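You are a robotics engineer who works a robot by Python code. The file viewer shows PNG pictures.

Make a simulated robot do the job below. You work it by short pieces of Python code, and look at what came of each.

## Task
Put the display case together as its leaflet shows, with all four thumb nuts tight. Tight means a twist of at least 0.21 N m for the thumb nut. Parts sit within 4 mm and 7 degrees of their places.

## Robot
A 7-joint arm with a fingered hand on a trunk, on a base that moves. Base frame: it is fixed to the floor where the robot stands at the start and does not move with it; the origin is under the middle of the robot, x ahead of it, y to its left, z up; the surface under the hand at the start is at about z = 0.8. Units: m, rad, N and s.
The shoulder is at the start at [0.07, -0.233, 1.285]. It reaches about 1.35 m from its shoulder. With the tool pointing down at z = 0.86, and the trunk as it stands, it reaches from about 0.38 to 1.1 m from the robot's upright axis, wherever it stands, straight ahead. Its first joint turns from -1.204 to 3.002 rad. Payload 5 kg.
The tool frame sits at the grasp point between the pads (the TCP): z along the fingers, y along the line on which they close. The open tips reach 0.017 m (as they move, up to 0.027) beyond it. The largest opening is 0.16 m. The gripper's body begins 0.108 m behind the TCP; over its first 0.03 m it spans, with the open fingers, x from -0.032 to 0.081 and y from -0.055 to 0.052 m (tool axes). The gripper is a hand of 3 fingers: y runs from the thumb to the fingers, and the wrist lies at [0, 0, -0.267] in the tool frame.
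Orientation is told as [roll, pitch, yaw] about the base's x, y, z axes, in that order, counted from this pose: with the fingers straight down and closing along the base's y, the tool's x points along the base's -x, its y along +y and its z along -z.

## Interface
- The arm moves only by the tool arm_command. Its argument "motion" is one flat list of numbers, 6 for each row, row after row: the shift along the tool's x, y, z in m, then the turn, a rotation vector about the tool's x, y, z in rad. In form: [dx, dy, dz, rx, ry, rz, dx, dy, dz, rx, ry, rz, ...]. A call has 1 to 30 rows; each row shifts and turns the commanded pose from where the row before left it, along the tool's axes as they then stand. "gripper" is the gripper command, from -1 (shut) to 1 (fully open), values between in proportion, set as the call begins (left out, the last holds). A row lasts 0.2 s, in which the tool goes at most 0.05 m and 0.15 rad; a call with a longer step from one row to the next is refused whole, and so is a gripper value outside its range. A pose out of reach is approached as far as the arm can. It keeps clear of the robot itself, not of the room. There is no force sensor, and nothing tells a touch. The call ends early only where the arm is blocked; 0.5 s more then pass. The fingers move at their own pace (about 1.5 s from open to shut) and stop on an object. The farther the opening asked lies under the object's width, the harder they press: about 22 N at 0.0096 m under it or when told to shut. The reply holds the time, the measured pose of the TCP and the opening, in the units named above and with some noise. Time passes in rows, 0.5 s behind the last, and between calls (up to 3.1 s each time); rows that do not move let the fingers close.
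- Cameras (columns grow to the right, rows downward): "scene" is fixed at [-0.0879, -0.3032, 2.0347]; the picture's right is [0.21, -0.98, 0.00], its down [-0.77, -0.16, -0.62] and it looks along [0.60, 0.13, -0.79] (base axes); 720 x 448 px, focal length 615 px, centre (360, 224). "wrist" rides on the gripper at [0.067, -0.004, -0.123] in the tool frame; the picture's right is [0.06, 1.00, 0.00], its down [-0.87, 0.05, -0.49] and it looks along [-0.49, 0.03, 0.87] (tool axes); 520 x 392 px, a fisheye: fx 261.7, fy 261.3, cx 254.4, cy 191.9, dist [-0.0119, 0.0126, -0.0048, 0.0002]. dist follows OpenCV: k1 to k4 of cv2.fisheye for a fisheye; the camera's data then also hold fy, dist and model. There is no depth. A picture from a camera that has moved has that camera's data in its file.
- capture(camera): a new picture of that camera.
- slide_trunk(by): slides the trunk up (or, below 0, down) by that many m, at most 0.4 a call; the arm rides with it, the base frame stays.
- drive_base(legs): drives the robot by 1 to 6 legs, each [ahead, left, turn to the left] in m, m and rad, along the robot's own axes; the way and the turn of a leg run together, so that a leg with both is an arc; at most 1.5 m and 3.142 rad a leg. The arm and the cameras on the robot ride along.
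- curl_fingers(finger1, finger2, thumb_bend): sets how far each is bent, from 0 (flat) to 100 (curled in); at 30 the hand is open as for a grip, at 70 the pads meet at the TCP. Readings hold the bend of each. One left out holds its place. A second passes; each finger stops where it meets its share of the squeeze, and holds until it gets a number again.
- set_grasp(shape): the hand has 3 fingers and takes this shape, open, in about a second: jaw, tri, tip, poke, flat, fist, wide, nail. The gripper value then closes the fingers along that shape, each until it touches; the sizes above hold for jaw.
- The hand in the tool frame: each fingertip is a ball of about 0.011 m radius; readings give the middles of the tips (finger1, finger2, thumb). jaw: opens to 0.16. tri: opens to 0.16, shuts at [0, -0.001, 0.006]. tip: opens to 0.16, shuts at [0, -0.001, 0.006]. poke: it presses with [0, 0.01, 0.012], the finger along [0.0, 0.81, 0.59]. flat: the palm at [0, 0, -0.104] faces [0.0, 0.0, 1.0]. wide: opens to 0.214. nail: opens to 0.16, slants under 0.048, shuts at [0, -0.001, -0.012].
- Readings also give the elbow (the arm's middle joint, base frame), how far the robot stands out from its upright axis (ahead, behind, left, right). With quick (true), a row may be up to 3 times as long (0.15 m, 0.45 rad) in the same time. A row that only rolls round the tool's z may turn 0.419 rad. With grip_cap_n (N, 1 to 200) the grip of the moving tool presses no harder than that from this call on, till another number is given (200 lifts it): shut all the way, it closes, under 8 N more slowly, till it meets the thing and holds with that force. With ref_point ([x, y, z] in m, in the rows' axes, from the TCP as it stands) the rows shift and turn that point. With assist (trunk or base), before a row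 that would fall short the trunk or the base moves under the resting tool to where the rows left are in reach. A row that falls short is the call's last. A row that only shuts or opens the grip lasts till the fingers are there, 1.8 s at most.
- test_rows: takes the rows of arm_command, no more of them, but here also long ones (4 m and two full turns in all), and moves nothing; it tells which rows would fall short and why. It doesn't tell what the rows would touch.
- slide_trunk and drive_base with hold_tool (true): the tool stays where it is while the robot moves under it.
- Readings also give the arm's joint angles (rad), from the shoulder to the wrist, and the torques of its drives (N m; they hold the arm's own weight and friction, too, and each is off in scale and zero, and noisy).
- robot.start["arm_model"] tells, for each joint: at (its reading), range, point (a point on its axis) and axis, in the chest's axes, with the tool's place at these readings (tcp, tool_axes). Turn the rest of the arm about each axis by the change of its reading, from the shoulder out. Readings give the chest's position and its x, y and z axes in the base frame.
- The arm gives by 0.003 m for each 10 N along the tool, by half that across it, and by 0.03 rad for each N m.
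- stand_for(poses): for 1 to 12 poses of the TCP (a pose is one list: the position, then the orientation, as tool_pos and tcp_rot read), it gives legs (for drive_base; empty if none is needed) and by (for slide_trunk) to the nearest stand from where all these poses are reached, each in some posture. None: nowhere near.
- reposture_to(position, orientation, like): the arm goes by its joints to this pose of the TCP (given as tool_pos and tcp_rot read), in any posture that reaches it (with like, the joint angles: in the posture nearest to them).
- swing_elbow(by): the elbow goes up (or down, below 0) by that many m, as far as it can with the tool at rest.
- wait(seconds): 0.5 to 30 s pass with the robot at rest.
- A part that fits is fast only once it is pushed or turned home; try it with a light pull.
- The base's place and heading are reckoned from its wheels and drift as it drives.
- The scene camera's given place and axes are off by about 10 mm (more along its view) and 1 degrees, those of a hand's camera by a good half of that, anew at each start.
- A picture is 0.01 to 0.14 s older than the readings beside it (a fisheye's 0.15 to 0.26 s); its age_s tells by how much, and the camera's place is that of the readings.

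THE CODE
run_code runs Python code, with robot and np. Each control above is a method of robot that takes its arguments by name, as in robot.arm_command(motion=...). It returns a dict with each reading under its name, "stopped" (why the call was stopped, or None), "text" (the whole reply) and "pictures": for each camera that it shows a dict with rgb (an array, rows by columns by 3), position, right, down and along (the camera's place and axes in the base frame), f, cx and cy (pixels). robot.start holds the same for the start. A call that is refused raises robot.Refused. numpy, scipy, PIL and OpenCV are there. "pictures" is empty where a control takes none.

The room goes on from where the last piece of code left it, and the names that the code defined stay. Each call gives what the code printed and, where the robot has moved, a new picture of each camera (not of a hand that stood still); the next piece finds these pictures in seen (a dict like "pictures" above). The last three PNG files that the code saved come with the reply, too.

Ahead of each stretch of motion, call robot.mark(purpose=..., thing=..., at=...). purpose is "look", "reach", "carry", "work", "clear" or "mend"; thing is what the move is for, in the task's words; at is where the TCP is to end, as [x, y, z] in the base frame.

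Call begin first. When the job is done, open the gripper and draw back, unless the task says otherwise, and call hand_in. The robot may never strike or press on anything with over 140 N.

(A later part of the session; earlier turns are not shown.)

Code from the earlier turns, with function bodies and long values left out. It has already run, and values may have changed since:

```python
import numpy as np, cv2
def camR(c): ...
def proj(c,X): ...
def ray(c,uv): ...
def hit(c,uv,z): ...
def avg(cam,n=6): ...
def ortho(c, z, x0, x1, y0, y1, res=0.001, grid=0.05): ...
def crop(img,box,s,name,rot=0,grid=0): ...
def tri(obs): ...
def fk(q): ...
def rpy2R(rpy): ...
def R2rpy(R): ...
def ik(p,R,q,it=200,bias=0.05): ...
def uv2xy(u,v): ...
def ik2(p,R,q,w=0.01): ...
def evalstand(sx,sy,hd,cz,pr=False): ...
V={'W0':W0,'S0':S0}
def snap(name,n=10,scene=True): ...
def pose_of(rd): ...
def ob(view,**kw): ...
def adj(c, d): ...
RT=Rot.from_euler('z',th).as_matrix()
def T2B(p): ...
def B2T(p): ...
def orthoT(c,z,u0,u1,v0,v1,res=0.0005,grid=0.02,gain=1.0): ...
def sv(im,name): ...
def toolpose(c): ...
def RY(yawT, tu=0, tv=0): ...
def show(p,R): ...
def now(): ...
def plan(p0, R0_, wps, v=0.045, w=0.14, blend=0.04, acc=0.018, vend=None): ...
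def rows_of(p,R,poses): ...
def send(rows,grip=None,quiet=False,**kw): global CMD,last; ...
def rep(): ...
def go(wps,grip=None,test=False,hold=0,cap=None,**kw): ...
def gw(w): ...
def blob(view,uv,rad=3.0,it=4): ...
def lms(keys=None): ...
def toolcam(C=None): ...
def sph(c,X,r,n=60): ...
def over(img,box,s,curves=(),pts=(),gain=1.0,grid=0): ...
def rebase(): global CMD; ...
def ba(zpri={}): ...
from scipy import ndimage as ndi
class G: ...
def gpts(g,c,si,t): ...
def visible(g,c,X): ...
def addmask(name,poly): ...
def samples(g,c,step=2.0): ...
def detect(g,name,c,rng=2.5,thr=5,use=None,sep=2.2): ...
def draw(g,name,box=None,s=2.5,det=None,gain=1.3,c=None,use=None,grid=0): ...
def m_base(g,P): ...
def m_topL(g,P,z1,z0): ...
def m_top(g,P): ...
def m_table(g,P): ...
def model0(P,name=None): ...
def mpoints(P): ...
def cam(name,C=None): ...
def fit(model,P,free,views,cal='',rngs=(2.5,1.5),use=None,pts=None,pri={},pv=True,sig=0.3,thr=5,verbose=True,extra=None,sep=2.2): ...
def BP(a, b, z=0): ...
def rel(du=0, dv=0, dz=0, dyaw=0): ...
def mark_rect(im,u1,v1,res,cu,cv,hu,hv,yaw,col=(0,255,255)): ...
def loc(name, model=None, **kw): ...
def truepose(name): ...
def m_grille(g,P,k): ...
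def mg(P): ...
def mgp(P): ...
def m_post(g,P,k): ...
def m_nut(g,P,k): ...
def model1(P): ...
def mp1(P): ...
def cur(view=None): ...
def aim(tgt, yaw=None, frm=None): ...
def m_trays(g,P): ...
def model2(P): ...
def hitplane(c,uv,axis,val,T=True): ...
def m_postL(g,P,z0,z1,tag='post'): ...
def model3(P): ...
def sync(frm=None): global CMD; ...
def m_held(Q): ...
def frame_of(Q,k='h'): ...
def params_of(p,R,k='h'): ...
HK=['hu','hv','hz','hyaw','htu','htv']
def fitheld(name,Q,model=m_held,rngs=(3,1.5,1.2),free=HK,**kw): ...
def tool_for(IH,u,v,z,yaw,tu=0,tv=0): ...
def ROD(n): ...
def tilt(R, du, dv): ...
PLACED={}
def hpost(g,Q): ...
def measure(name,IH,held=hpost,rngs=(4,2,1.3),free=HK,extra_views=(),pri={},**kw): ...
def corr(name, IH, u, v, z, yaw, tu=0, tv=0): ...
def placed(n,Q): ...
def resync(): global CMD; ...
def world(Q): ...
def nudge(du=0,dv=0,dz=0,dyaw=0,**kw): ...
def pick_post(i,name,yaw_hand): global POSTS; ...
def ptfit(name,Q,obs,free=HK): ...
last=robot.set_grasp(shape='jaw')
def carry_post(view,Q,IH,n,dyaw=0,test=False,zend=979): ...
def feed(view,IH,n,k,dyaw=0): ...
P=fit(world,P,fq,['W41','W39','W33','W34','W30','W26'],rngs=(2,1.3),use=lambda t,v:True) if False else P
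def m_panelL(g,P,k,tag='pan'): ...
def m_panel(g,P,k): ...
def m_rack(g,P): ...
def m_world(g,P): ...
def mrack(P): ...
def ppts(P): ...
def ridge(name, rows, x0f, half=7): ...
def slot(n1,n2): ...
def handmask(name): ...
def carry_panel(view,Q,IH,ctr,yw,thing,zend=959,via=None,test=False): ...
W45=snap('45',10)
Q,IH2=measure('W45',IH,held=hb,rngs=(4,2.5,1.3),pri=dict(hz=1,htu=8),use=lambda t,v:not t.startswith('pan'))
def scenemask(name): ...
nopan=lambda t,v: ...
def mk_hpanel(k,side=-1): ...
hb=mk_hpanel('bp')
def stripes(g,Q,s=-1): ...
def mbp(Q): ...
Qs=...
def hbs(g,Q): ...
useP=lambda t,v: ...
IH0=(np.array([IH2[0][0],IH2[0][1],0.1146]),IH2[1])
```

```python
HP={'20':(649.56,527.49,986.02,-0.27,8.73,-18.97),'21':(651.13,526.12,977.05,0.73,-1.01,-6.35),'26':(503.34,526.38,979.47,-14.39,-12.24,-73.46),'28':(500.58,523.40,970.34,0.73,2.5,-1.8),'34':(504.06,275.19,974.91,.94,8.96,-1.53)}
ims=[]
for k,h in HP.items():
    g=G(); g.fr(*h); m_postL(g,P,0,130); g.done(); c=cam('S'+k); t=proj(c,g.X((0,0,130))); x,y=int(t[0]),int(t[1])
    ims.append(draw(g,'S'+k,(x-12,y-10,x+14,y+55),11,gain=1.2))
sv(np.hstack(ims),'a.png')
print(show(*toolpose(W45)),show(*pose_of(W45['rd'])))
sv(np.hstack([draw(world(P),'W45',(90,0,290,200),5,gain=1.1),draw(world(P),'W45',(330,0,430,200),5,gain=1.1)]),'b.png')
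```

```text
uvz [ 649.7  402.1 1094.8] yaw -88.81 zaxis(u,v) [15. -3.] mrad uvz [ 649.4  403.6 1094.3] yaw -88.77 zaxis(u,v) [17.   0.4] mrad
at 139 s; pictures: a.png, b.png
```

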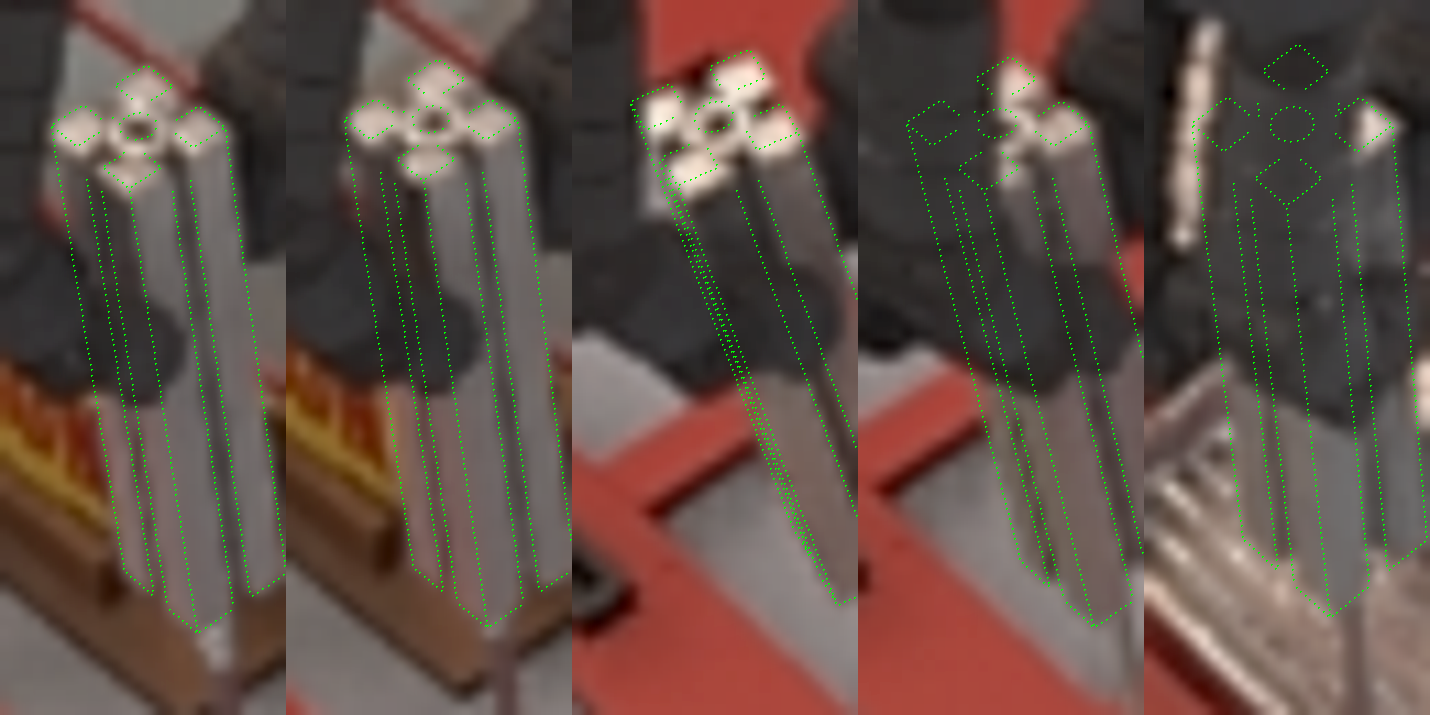

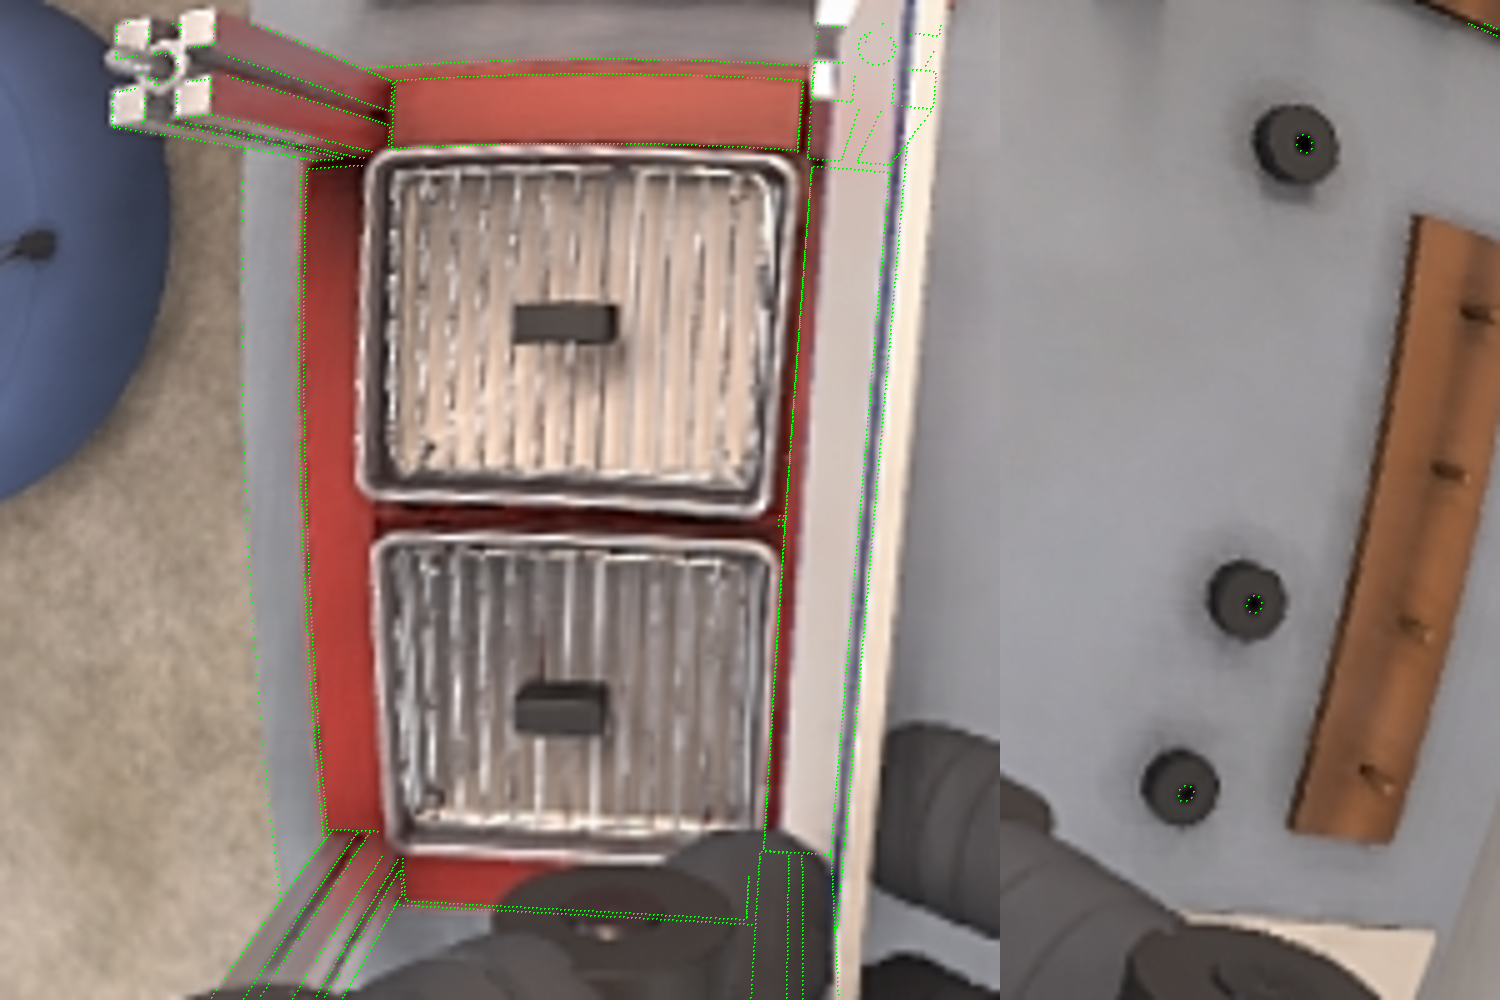

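```python
for k in('st1','st2','sb1','sb2'): P[k]-=1.25
tp,tR=truepose('W45'); g=G().fr(645.4,402.2,978.6,1.05,-1,41); IH=(tR.T@(g.p-tp),tR.T@g.R); print(IH[0])
ctr=np.array([652.1,400.8]); yw=1.08
go([corr('W45',IH,*ctr,977,yw),corr('W45',IH,*ctr,956,yw)],v=0.008,blend=0.002,hold=2)
W46=snap('46',10); scenemask('S46')
Q,IH2=measure('W46',IH,held=hb,rngs=(3,2,1.3),pri=dict(hz=0.3,htu=2),use=useP)
Q3,IH3=measure('W46',IH2,held=hbs,rngs=(1.5,1.0),pri=dict(hz=0.5,htu=4),use=useP,extra_views=['S46'])
sv(np.hstack([draw(measure.g,'S46',(335,225,375,275),14,gain=1.1),over(V['S46']['rgb'],(335,225,375,275),14,gain=1.1)]),'a.png')
sv(np.hstack([draw(measure.g,'W46',(235,0,305,70),8,gain=1.0),over(W46['rgb'],(235,0,305,70),8,gain=1.0)]),'b.png')
```

```text
[ 0.00135224 -0.00477574  0.11484999]
t 140.6 cmd  uvz [ 652.4  401.  1071.9] yaw -88.56 zaxis(u,v) [58.3  1.2] mrad
   meas uvz [ 653.8  400.8 1071.7] yaw -88.65 zaxis(u,v) [60.9  4.4] mrad w 0.0 bend [70.0, 70.0, 71.0]
   q [0.326, 2.201, -0.651, 1.988, -1.059, 0.379, 2.716] tau [7.22, 62.62, 16.62, -9.17, 0.2, -0.18, 0.07]
hu 653.60(0.17), hv 403.69(0.66), hz 956.76(0.28), hyaw 1.03(0.06), htu 5.63(1.98), htv -3.42(1.58)
   W46 n 817 med 0.20 in 0.82 [-1.1  0.5  0.7  1.4 -0.  -3.5]
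tool uvz [ 651.6  399.  1071.2] yaw -88.69 zaxis(u,v) [58.8  6.7] mrad | in hand [  4.04  -4.68 114.38]
hu 653.33(0.15), hv 402.47(0.43), hz 955.85(0.32), hyaw 0.99(0.06), htu 7.40(3.16), htv -3.43(1.50)
   W46 n 802 med 0.20 in 0.83 [-1.5  0.4  0.8  1.3  0.8 -2.9]
   S46 n 590 med 0.16 in 0.92 
tool uvz [ 651.3  399.  1071. ] yaw -88.70 zaxis(u,v) [59.9  6.7] mrad | in hand [  2.79  -4.82 115.12]
at 141 s; pictures: scene, wrist, a.png, b.png
```

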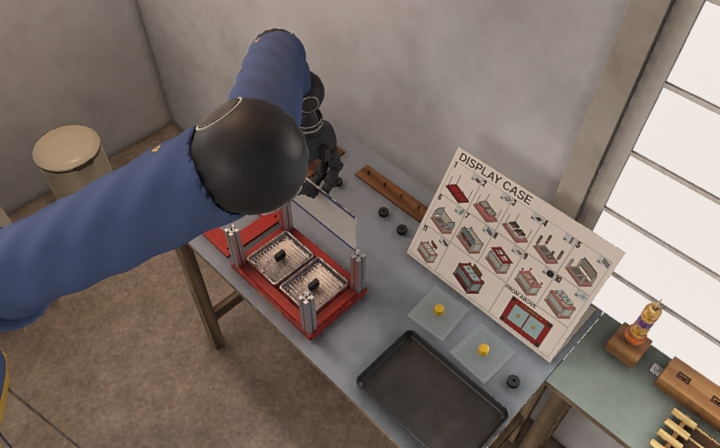

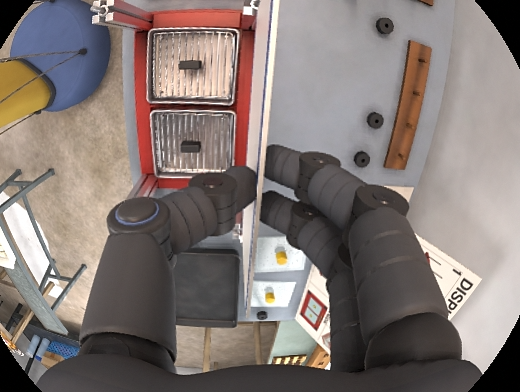

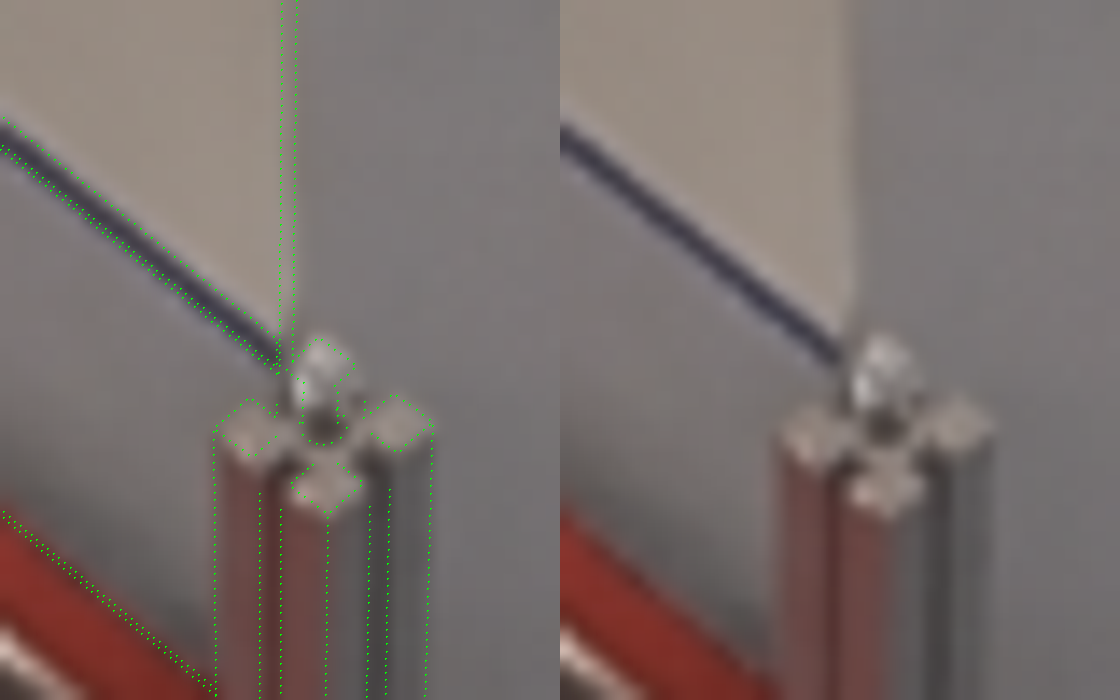

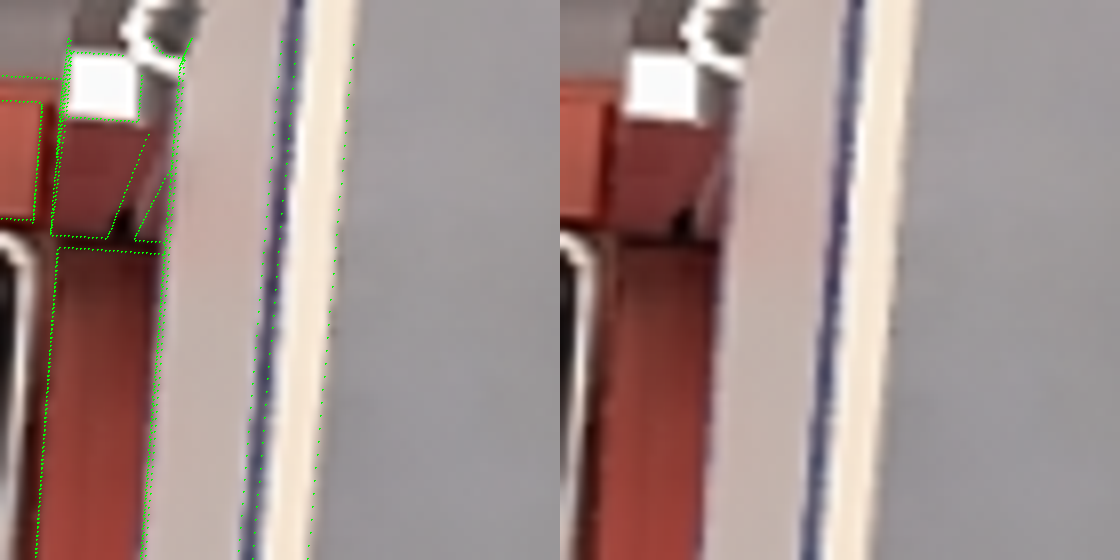

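```python
tp,tR=truepose('W46'); g=G().fr(653.3,402.7,956.1,1.01,5,-3.4); IH=(tR.T@(g.p-tp),tR.T@g.R)
go([corr('W46',IH,*ctr,954,yw),corr('W46',IH,*ctr,943,yw)],v=0.004,blend=0.0005,hold=2)
W47=snap('47',8); scenemask('S47')
Q3,IH3=measure('W47',IH,held=hbs,rngs=(2,1.5,1.0),pri=dict(hz=2,htu=8),use=useP,extra_views=['S47'])
sv(np.hstack([draw(measure.g,'S47',(335,225,375,275),11,gain=1.1),over(V['S47']['rgb'],(335,225,375,275),11,gain=1.1),over(W47['rgb'],(235,0,290,55),10,gain=1.0)]),'a.png')
```

```text
t 141.9 cmd  uvz [ 651.6  399.7 1058.8] yaw -88.48 zaxis(u,v) [54.9 -3.7] mrad
   meas uvz [ 652.3  402.9 1059.3] yaw -88.65 zaxis(u,v) [53.  -0.8] mrad w 0.0 bend [70.0, 71.0, 71.0]
   q [0.316, 2.185, -0.654, 1.986, -1.059, 0.367, 2.716] tau [4.45, 62.23, 11.91, -8.68, -2.33, -0.57, 0.09]
hu 651.64(0.15), hv 402.89(0.44), hz 943.45(0.41), hyaw 0.77(0.06), htu -11.11(4.32), htv 10.50(1.46)
   W47 n 813 med 0.20 in 0.87 [-0.6  1.6  0.6  1.8  2.1 -2.1]
   S47 n 587 med 0.14 in 0.92 
tool uvz [ 650.9  400.4 1059.5] yaw -88.58 zaxis(u,v) [52.7 -0.1] mrad | in hand [  2.64  -5.28 115.96]
at 142 s; pictures: scene, wrist, a.png
```

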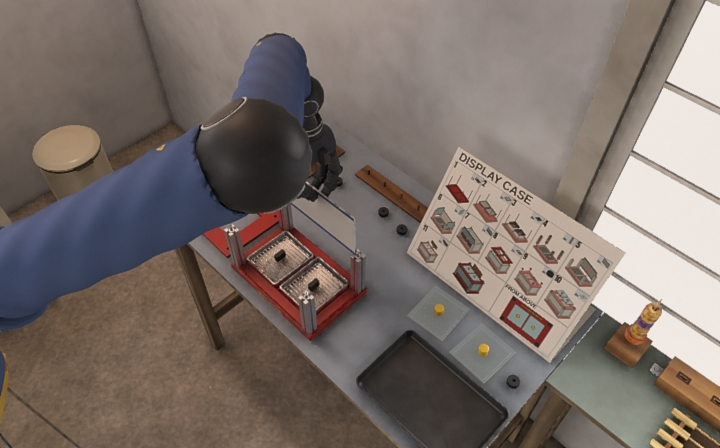

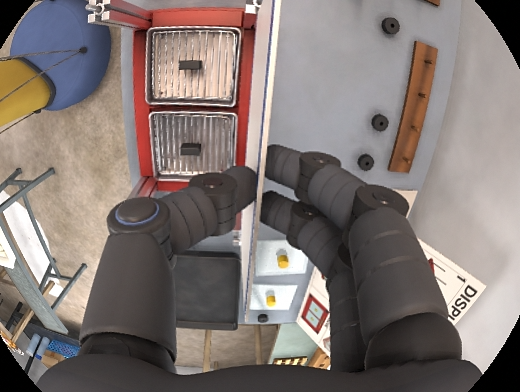

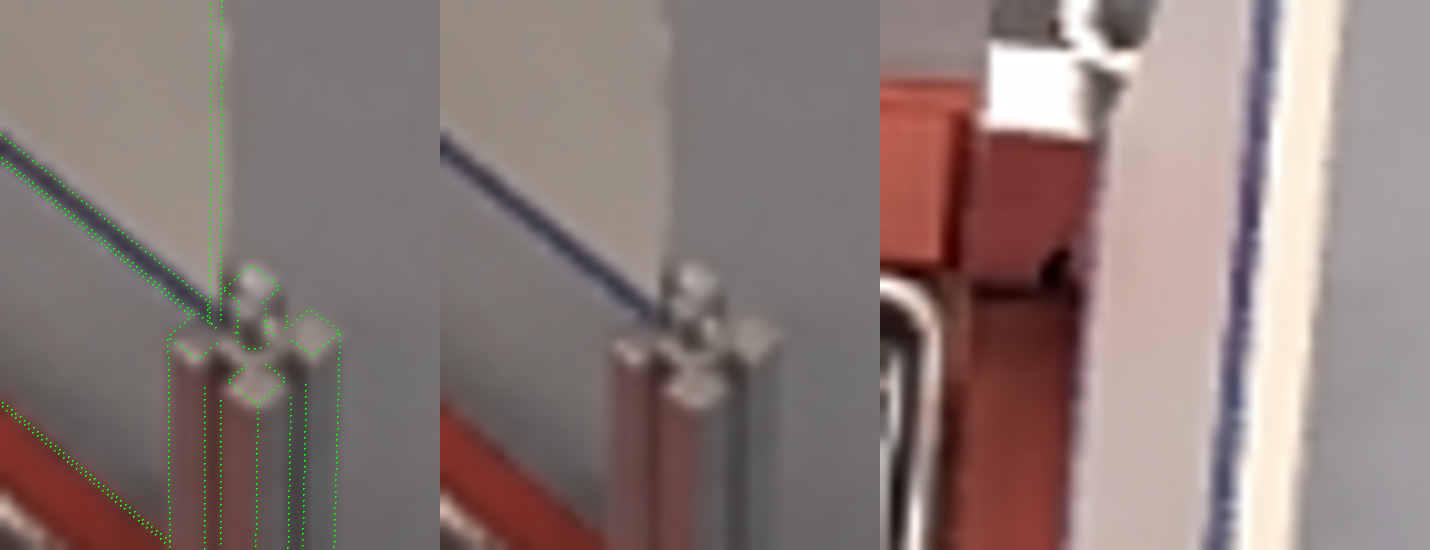

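```python
def wrench(rd,rd0,at=None,force_only=False):
    q=np.array(rd['joint angles']); pp,RR,ps,ax=fk(q); Rc=np.array(rd['chest axes']).T; pc=np.array(rd['chest position'])
    x=pp if at is None else Rc.T@(T2B(at)-pc)
    J=np.vstack([np.cross(ax,x-ps).T,ax.T]); dt=np.array(rd['joint torques'])-np.array(rd0['joint torques']); w=1/np.array([1.2,1.5,1,0.7,.15,.12,.1])
    A=-(J.T*w[:,None]); 
    if force_only: A=A[:,:3]
    F=np.linalg.lstsq(A,dt*w,rcond=None)[0]; res=(A@F-dt*w).round(1)
    return [B2T(Rc@F[i:i+3]).round(2) for i in range(0,len(F),3)],res
print(wrench(W47['rd'],W46['rd']))
for at in [(0.652,0.4,0.945),(0.654,0.283,0.945),(0.650,0.518,0.945)]: print(at,wrench(W47['rd'],W46['rd'],np.array(at),True))
sv(np.hstack([over(V[v]['rgb'],(228,195,268,255),12,gain=1.0,grid=10) for v in('W46','W47')]),'a.png')
sv(np.hstack([over(V[v]['rgb'],(345,240,372,275),16,gain=1.2) for v in('S42','S46','S47')]),'b.png')
sv(np.hstack([over(V[v]['rgb'],(270,180,297,215),16,gain=1.2) for v in('S42','S46','S47')]),'c.png')
```

```text
([array([0.94, 5.55, 3.81]), array([ 0.63, -0.17,  0.06])], array([-0.2,  0.2, -0. ,  0. ,  0. ,  0. ,  0. ]))
(0.652, 0.4, 0.945) ([array([1.03, 5.53, 3.75])], array([-0.2,  0.2,  0. ,  0.1,  0. , -0. , -0.3]))
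(0.654, 0.283, 0.945) ([array([0.78, 6.4 , 4.07])], array([-0.1,  0.2, -0.3, -0.4,  0.2, -0.2,  1. ]))
(0.65, 0.518, 0.945) ([array([0.97, 4.79, 3.43])], array([-0.2,  0.3,  0.4,  0.3,  0.3, -0.7, -1.7]))
at 142 s; pictures: a.png, b.png, c.png
```

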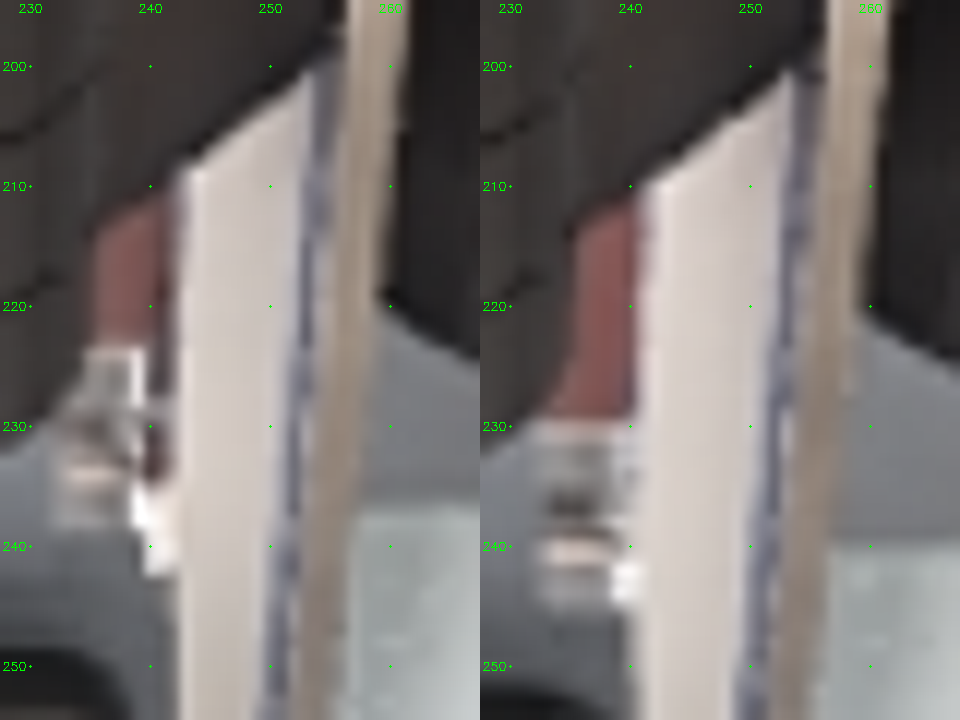

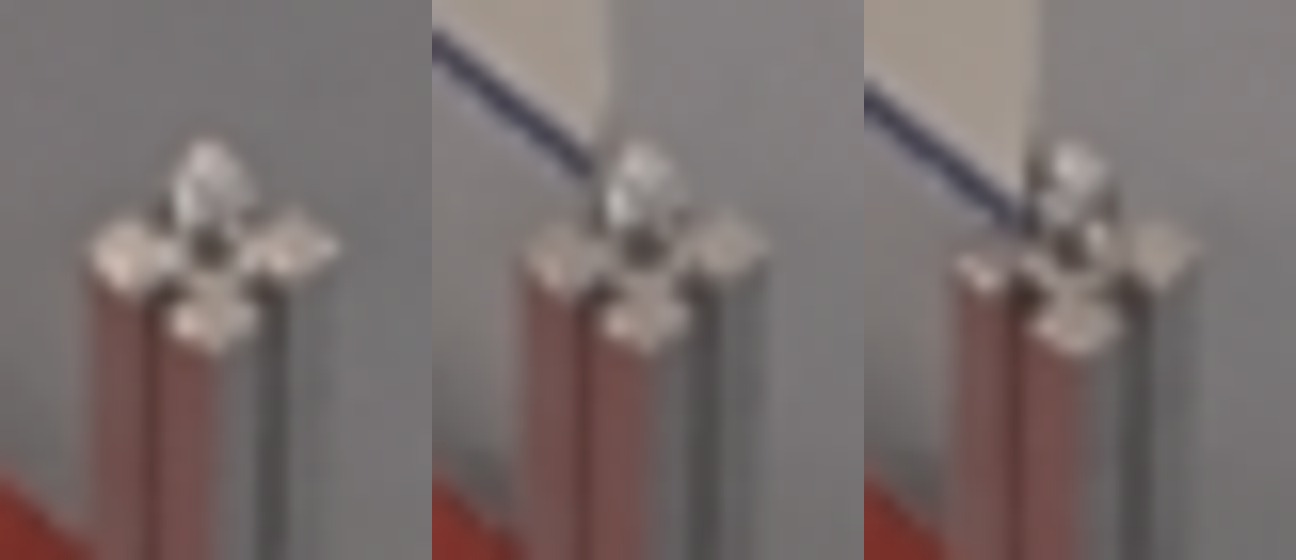

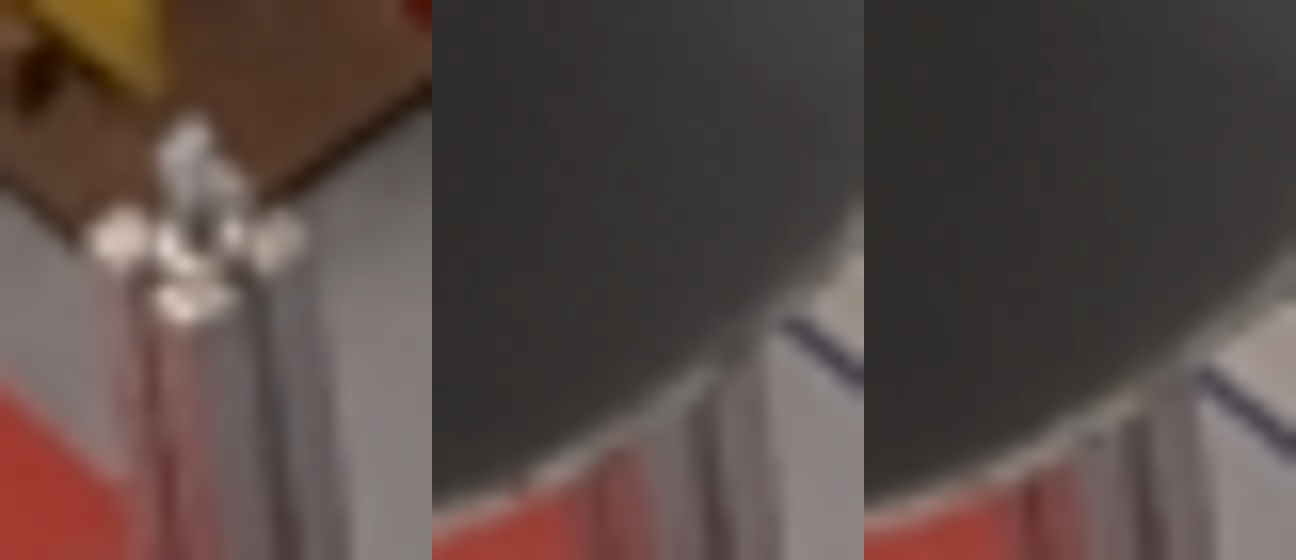

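```python
base_rd=W46['rd']
def lat(rd=None,lever=0.115):
    # side force on the held part from the two wrist torques (gravity there is near zero)
    rd=rd or last; p,R=pose_of(rd); q=np.array(rd['joint angles']); pp,RR,ps,ax=fk(q); Rc=np.array(rd['chest axes']).T
    x=pp+RR[:,2]*lever; J=np.cross(ax,x-ps)[4:6]@Rc.T@RT
    return (-np.linalg.solve(J[:,:2],np.array(rd['joint torques'])[4:6])).round(1)
print(lat(W47['rd']),lat(W46['rd']))
go([rel(0.3,2.5,-1.5),rel(0.3,2.5,-25)],v=0.008,blend=0.001,hold=1)
print(lat(),wrench(last,base_rd))
W48=snap('48',8); scenemask('S48')
Q3,IH3=measure('W48',IH,held=hbs,rngs=(2,1.5,1.0),pri=dict(hz=2,htu=8),use=useP,extra_views=['S48'])
sv(np.hstack([over(V['S48']['rgb'],(300,200,375,290),7,gain=1.1),over(W48['rgb'],(235,0,290,63),10,gain=1.0)]),'a.png')
```

```text
[0.7 5.3] [-0.6 -0.2]
t 143.1 cmd  uvz [ 651.9  402.2 1033.8] yaw -88.48 zaxis(u,v) [54.9 -3.7] mrad
   meas uvz [ 652.4  404.8 1035.4] yaw -88.54 zaxis(u,v) [61.  -2.4] mrad w 0.0 bend [70.0, 70.0, 71.0]
   q [0.312, 2.155, -0.67, 1.995, -1.045, 0.325, 2.726] tau [4.37, 63.29, 9.34, -8.9, -3.35, -0.7, 0.1]
[1.1 7.5] ([array([ 3.91, 12.27,  4.25]), array([-0.82,  0.67, -0.02])], array([-0.4,  0.4, -0. ,  0. ,  0.1,  0. ,  0. ]))
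hu 651.48(0.17), hv 408.57(0.65), hz 925.22(0.58), hyaw 0.95(0.08), htu -8.52(5.83), htv -0.72(1.71)
   W48 n 894 med 0.32 in 0.72 [-0.5  1.6  0.   0.5 -2.  -2.7]
   S48 n 535 med 0.17 in 0.82 
tool uvz [ 650.3  403.3 1037. ] yaw -88.55 zaxis(u,v) [54.5 -1.5] mrad | in hand [  5.54  -4.82 111.7 ]
at 143 s; pictures: scene, wrist, a.png
```

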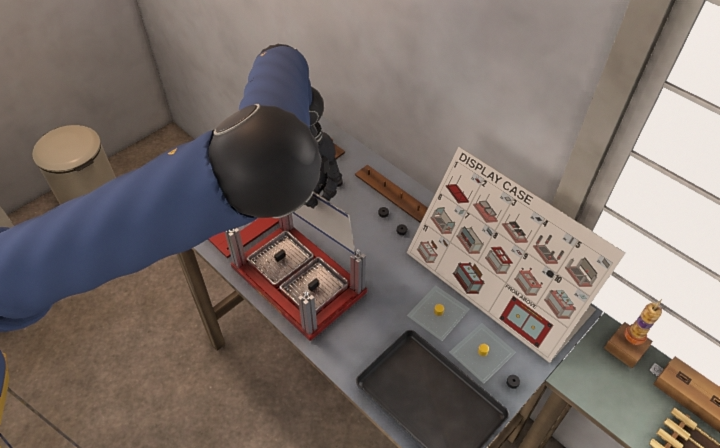

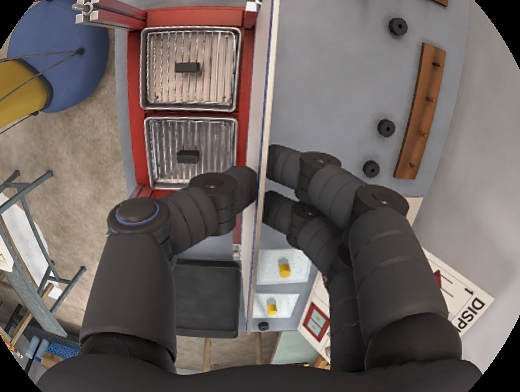

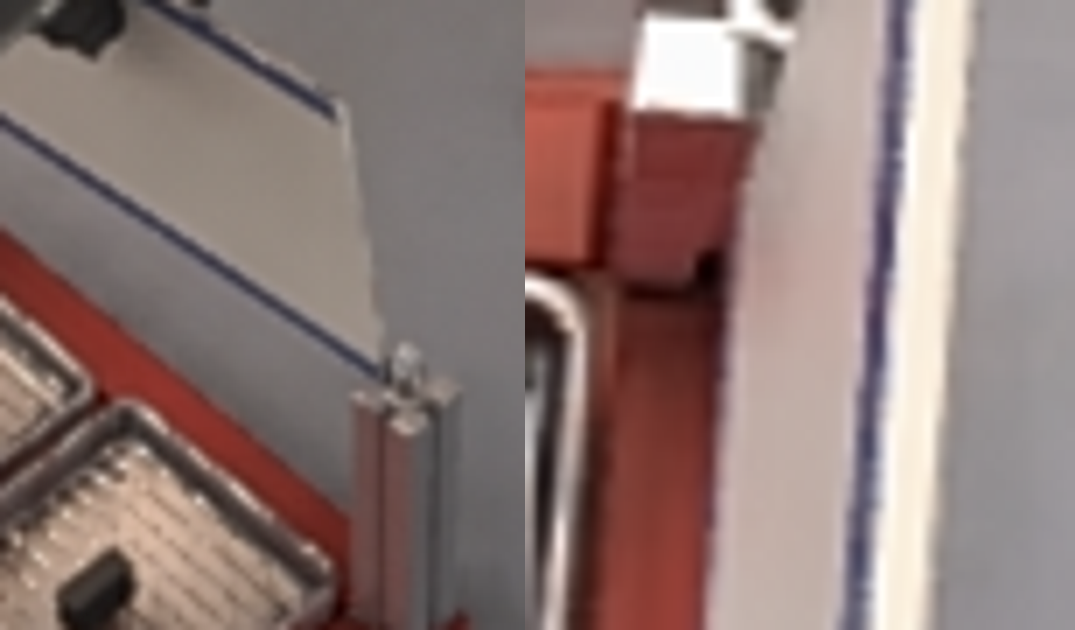

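```python
sv(np.hstack([over(V[v]['rgb'],(325,205,375,280),9,gain=1.2,grid=10) for v in('S46','S47','S48')]),'a.png')
sv(np.hstack([over(V[v]['rgb'],(222,195,272,340),8,gain=1.1,grid=10) for v in('W46','W47','W48')]),'b.png')
print(last['fingertips'])
```

```text
[[0.0152, 0.0099, 0.006], [-0.0153, 0.0091, 0.0057], [0.0002, -0.0088, 0.0038]]
at 143 s; pictures: a.png, b.png
```

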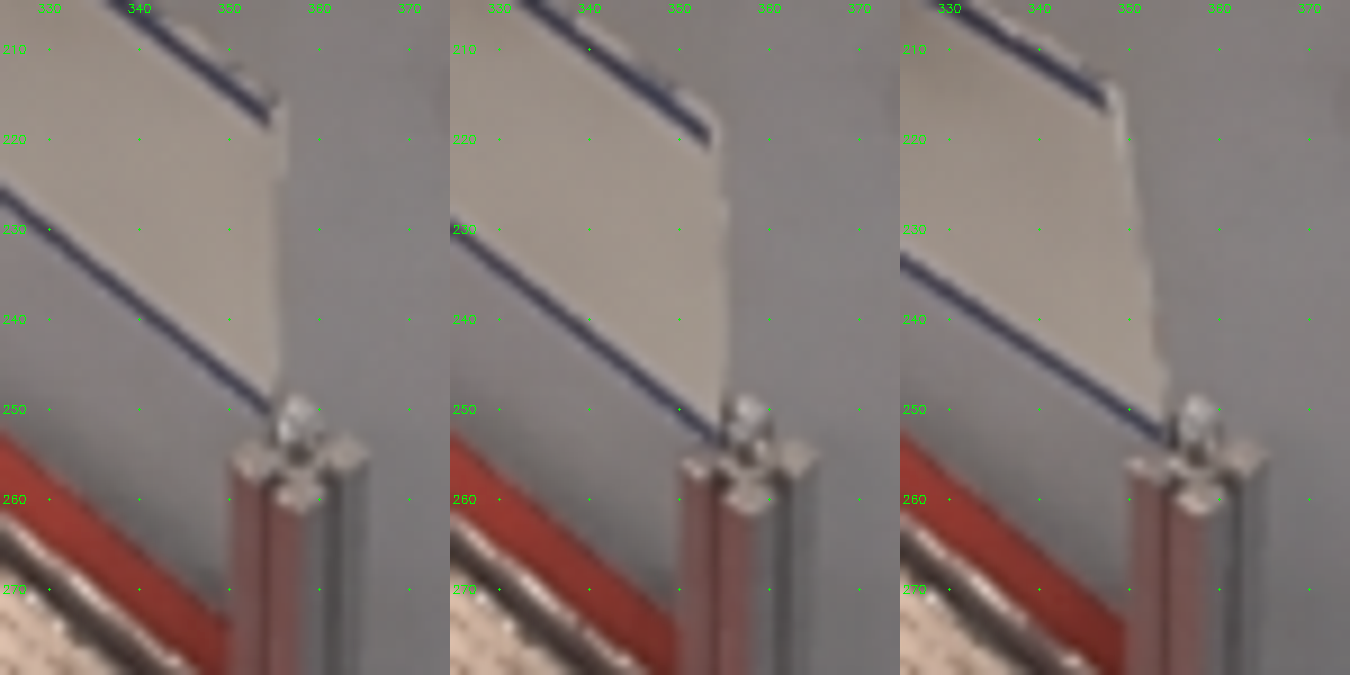

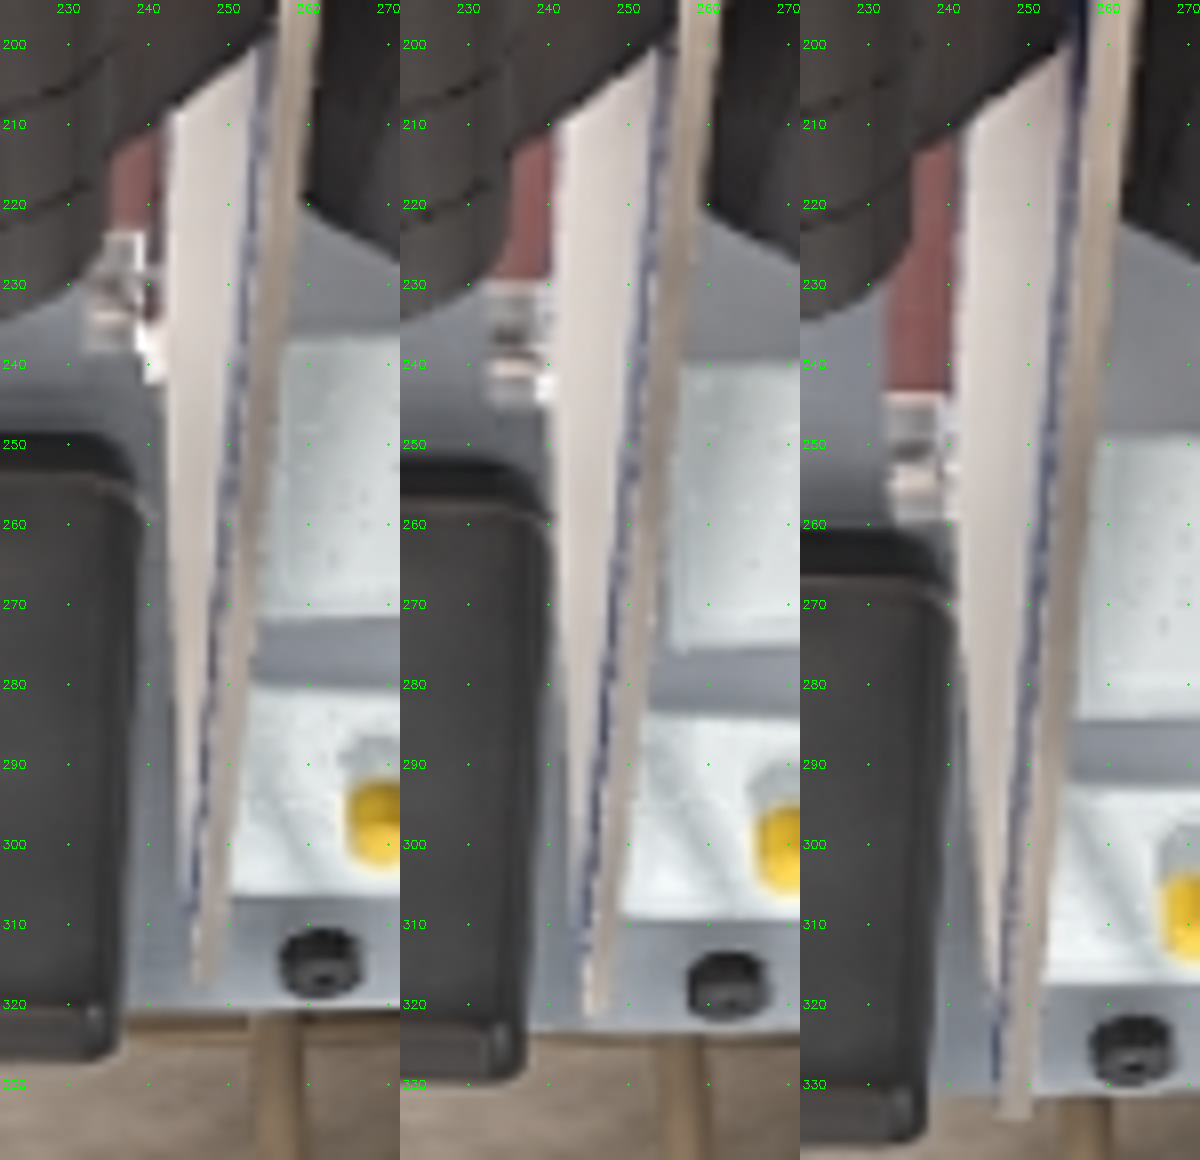

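```python
ob('W46',hTR=(246.9,317.6)); ob('W47',hTR=(245.7,321.6)); ob('W48',hTR=(248.2,334.4))
def hpts(Q):
    g=G().fr(*[Q[k] for k in HK]); return {'hTR':g.X((0,-Q['Lb'],Q['pHt']))}
def corners(Q,L):
    g=G().fr(*[Q[k] for k in HK]); return (B2T(g.X([(0,-L,0),(0,L,0)]))*1e3).round(1)
res={}
for k,h in (('46',(653.3,402,956,1,3,-3)),('47',(652,403,943,1,-35,5)),('48',(652,402,926,1,-170,0))):
    tp,tR=truepose('W'+k); g=G().fr(*h)
    Q,IHk=measure('W'+k,(tR.T@(g.p-tp),tR.T@g.R),held=hbs,rngs=(0,3,2,1.2,1.0),pri=dict(hz=3,htu=40,hu=2,hv=3,hyaw=.5,htv=15),use=useP,extra_views=['S'+k],free=HK+['qBRu','qBRv','qBRyaw','qBLu','qBLv','qBLyaw'],pts=hpts)
    print(corners(Q,P['Lb'])); res[k]=(Q,IHk,measure.g)
sv(np.hstack([draw(res[k][2],'S'+k,(325,205,375,280),9,gain=1.2) for k in res]),'a.png')
sv(np.hstack([draw(res[k][2],'W'+k,(222,195,272,340),8,gain=1.1) for k in res]),'b.png')
sv(np.hstack([draw(res[k][2],'W'+k,(235,0,285,60),9,gain=1.1) for k in res]),'c.png')
```

```text
hu 653.33(0.15), hv 401.65(0.45), hz 954.93(0.42), hyaw 1.01(0.06), htu 2.86(5.09), htv -2.25(1.50), qBRu 655.03(0.28), qBRv 276.06(0.29), qBRyaw -0.29(2.25), qBLu 647.81(0.23), qBLv 525.21(0.22), qBLyaw -2.34(1.23)
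   W46 n 786 med 0.19 in 0.83 [-1.6  0.4  0.9  1.4  0.9 -3. ]
   S46 n 581 med 0.13 in 0.91 
tool uvz [ 651.3  399.  1071. ] yaw -88.69 zaxis(u,v) [59.8  6.8] mrad | in hand [  1.96  -4.86 115.96]
[[655.4 284.5 954.6]
 [651.3 518.8 955.3]]
hu 651.33(0.15), hv 398.64(0.41), hz 944.03(0.39), hyaw 0.55(0.06), htu -36.25(4.83), htv 9.33(1.53), qBRu 653.89(0.34), qBRv 275.75(0.39), qBRyaw 3.25(3.71), qBLu 649.82(0.15), qBLv 525.78(0.22), qBLyaw -0.41(0.97)
   W47 n 819 med 0.21 in 0.86 [-1.   1.4  0.6  1.4  3.1 -1.5]
   S47 n 589 med 0.13 in 0.93 
tool uvz [ 650.6  400.5 1059.4] yaw -88.58 zaxis(u,v) [53.8 -0.4] mrad | in hand [ -1.67  -5.49 115.23]
[[652.5 281.5 948.3]
 [650.2 515.8 939.8]]
hu 651.03(0.17), hv 396.75(0.55), hz 928.03(0.46), hyaw 0.49(0.06), htu -177.00(4.69), htv 5.21(1.56), qBRu 654.04(0.30), qBRv 275.64(0.39), qBRyaw 3.14(1.69), qBLu 649.22(0.19), qBLv 525.89(0.26), qBLyaw -0.26(1.24)
   W48 n 901 med 0.22 in 0.78 [-1.4  2.2  0.7  2.5 -0.4 -1.8]
   S48 n 549 med 0.13 in 0.91 
tool uvz [ 649.8  402.6 1036.6] yaw -88.55 zaxis(u,v) [56.1  0.6] mrad | in hand [ -5.83  -4.99 108.48]
[[652.1 281.4 948.7]
 [650.  512.1 907.4]]
at 143 s; pictures: a.png, b.png, c.png
```

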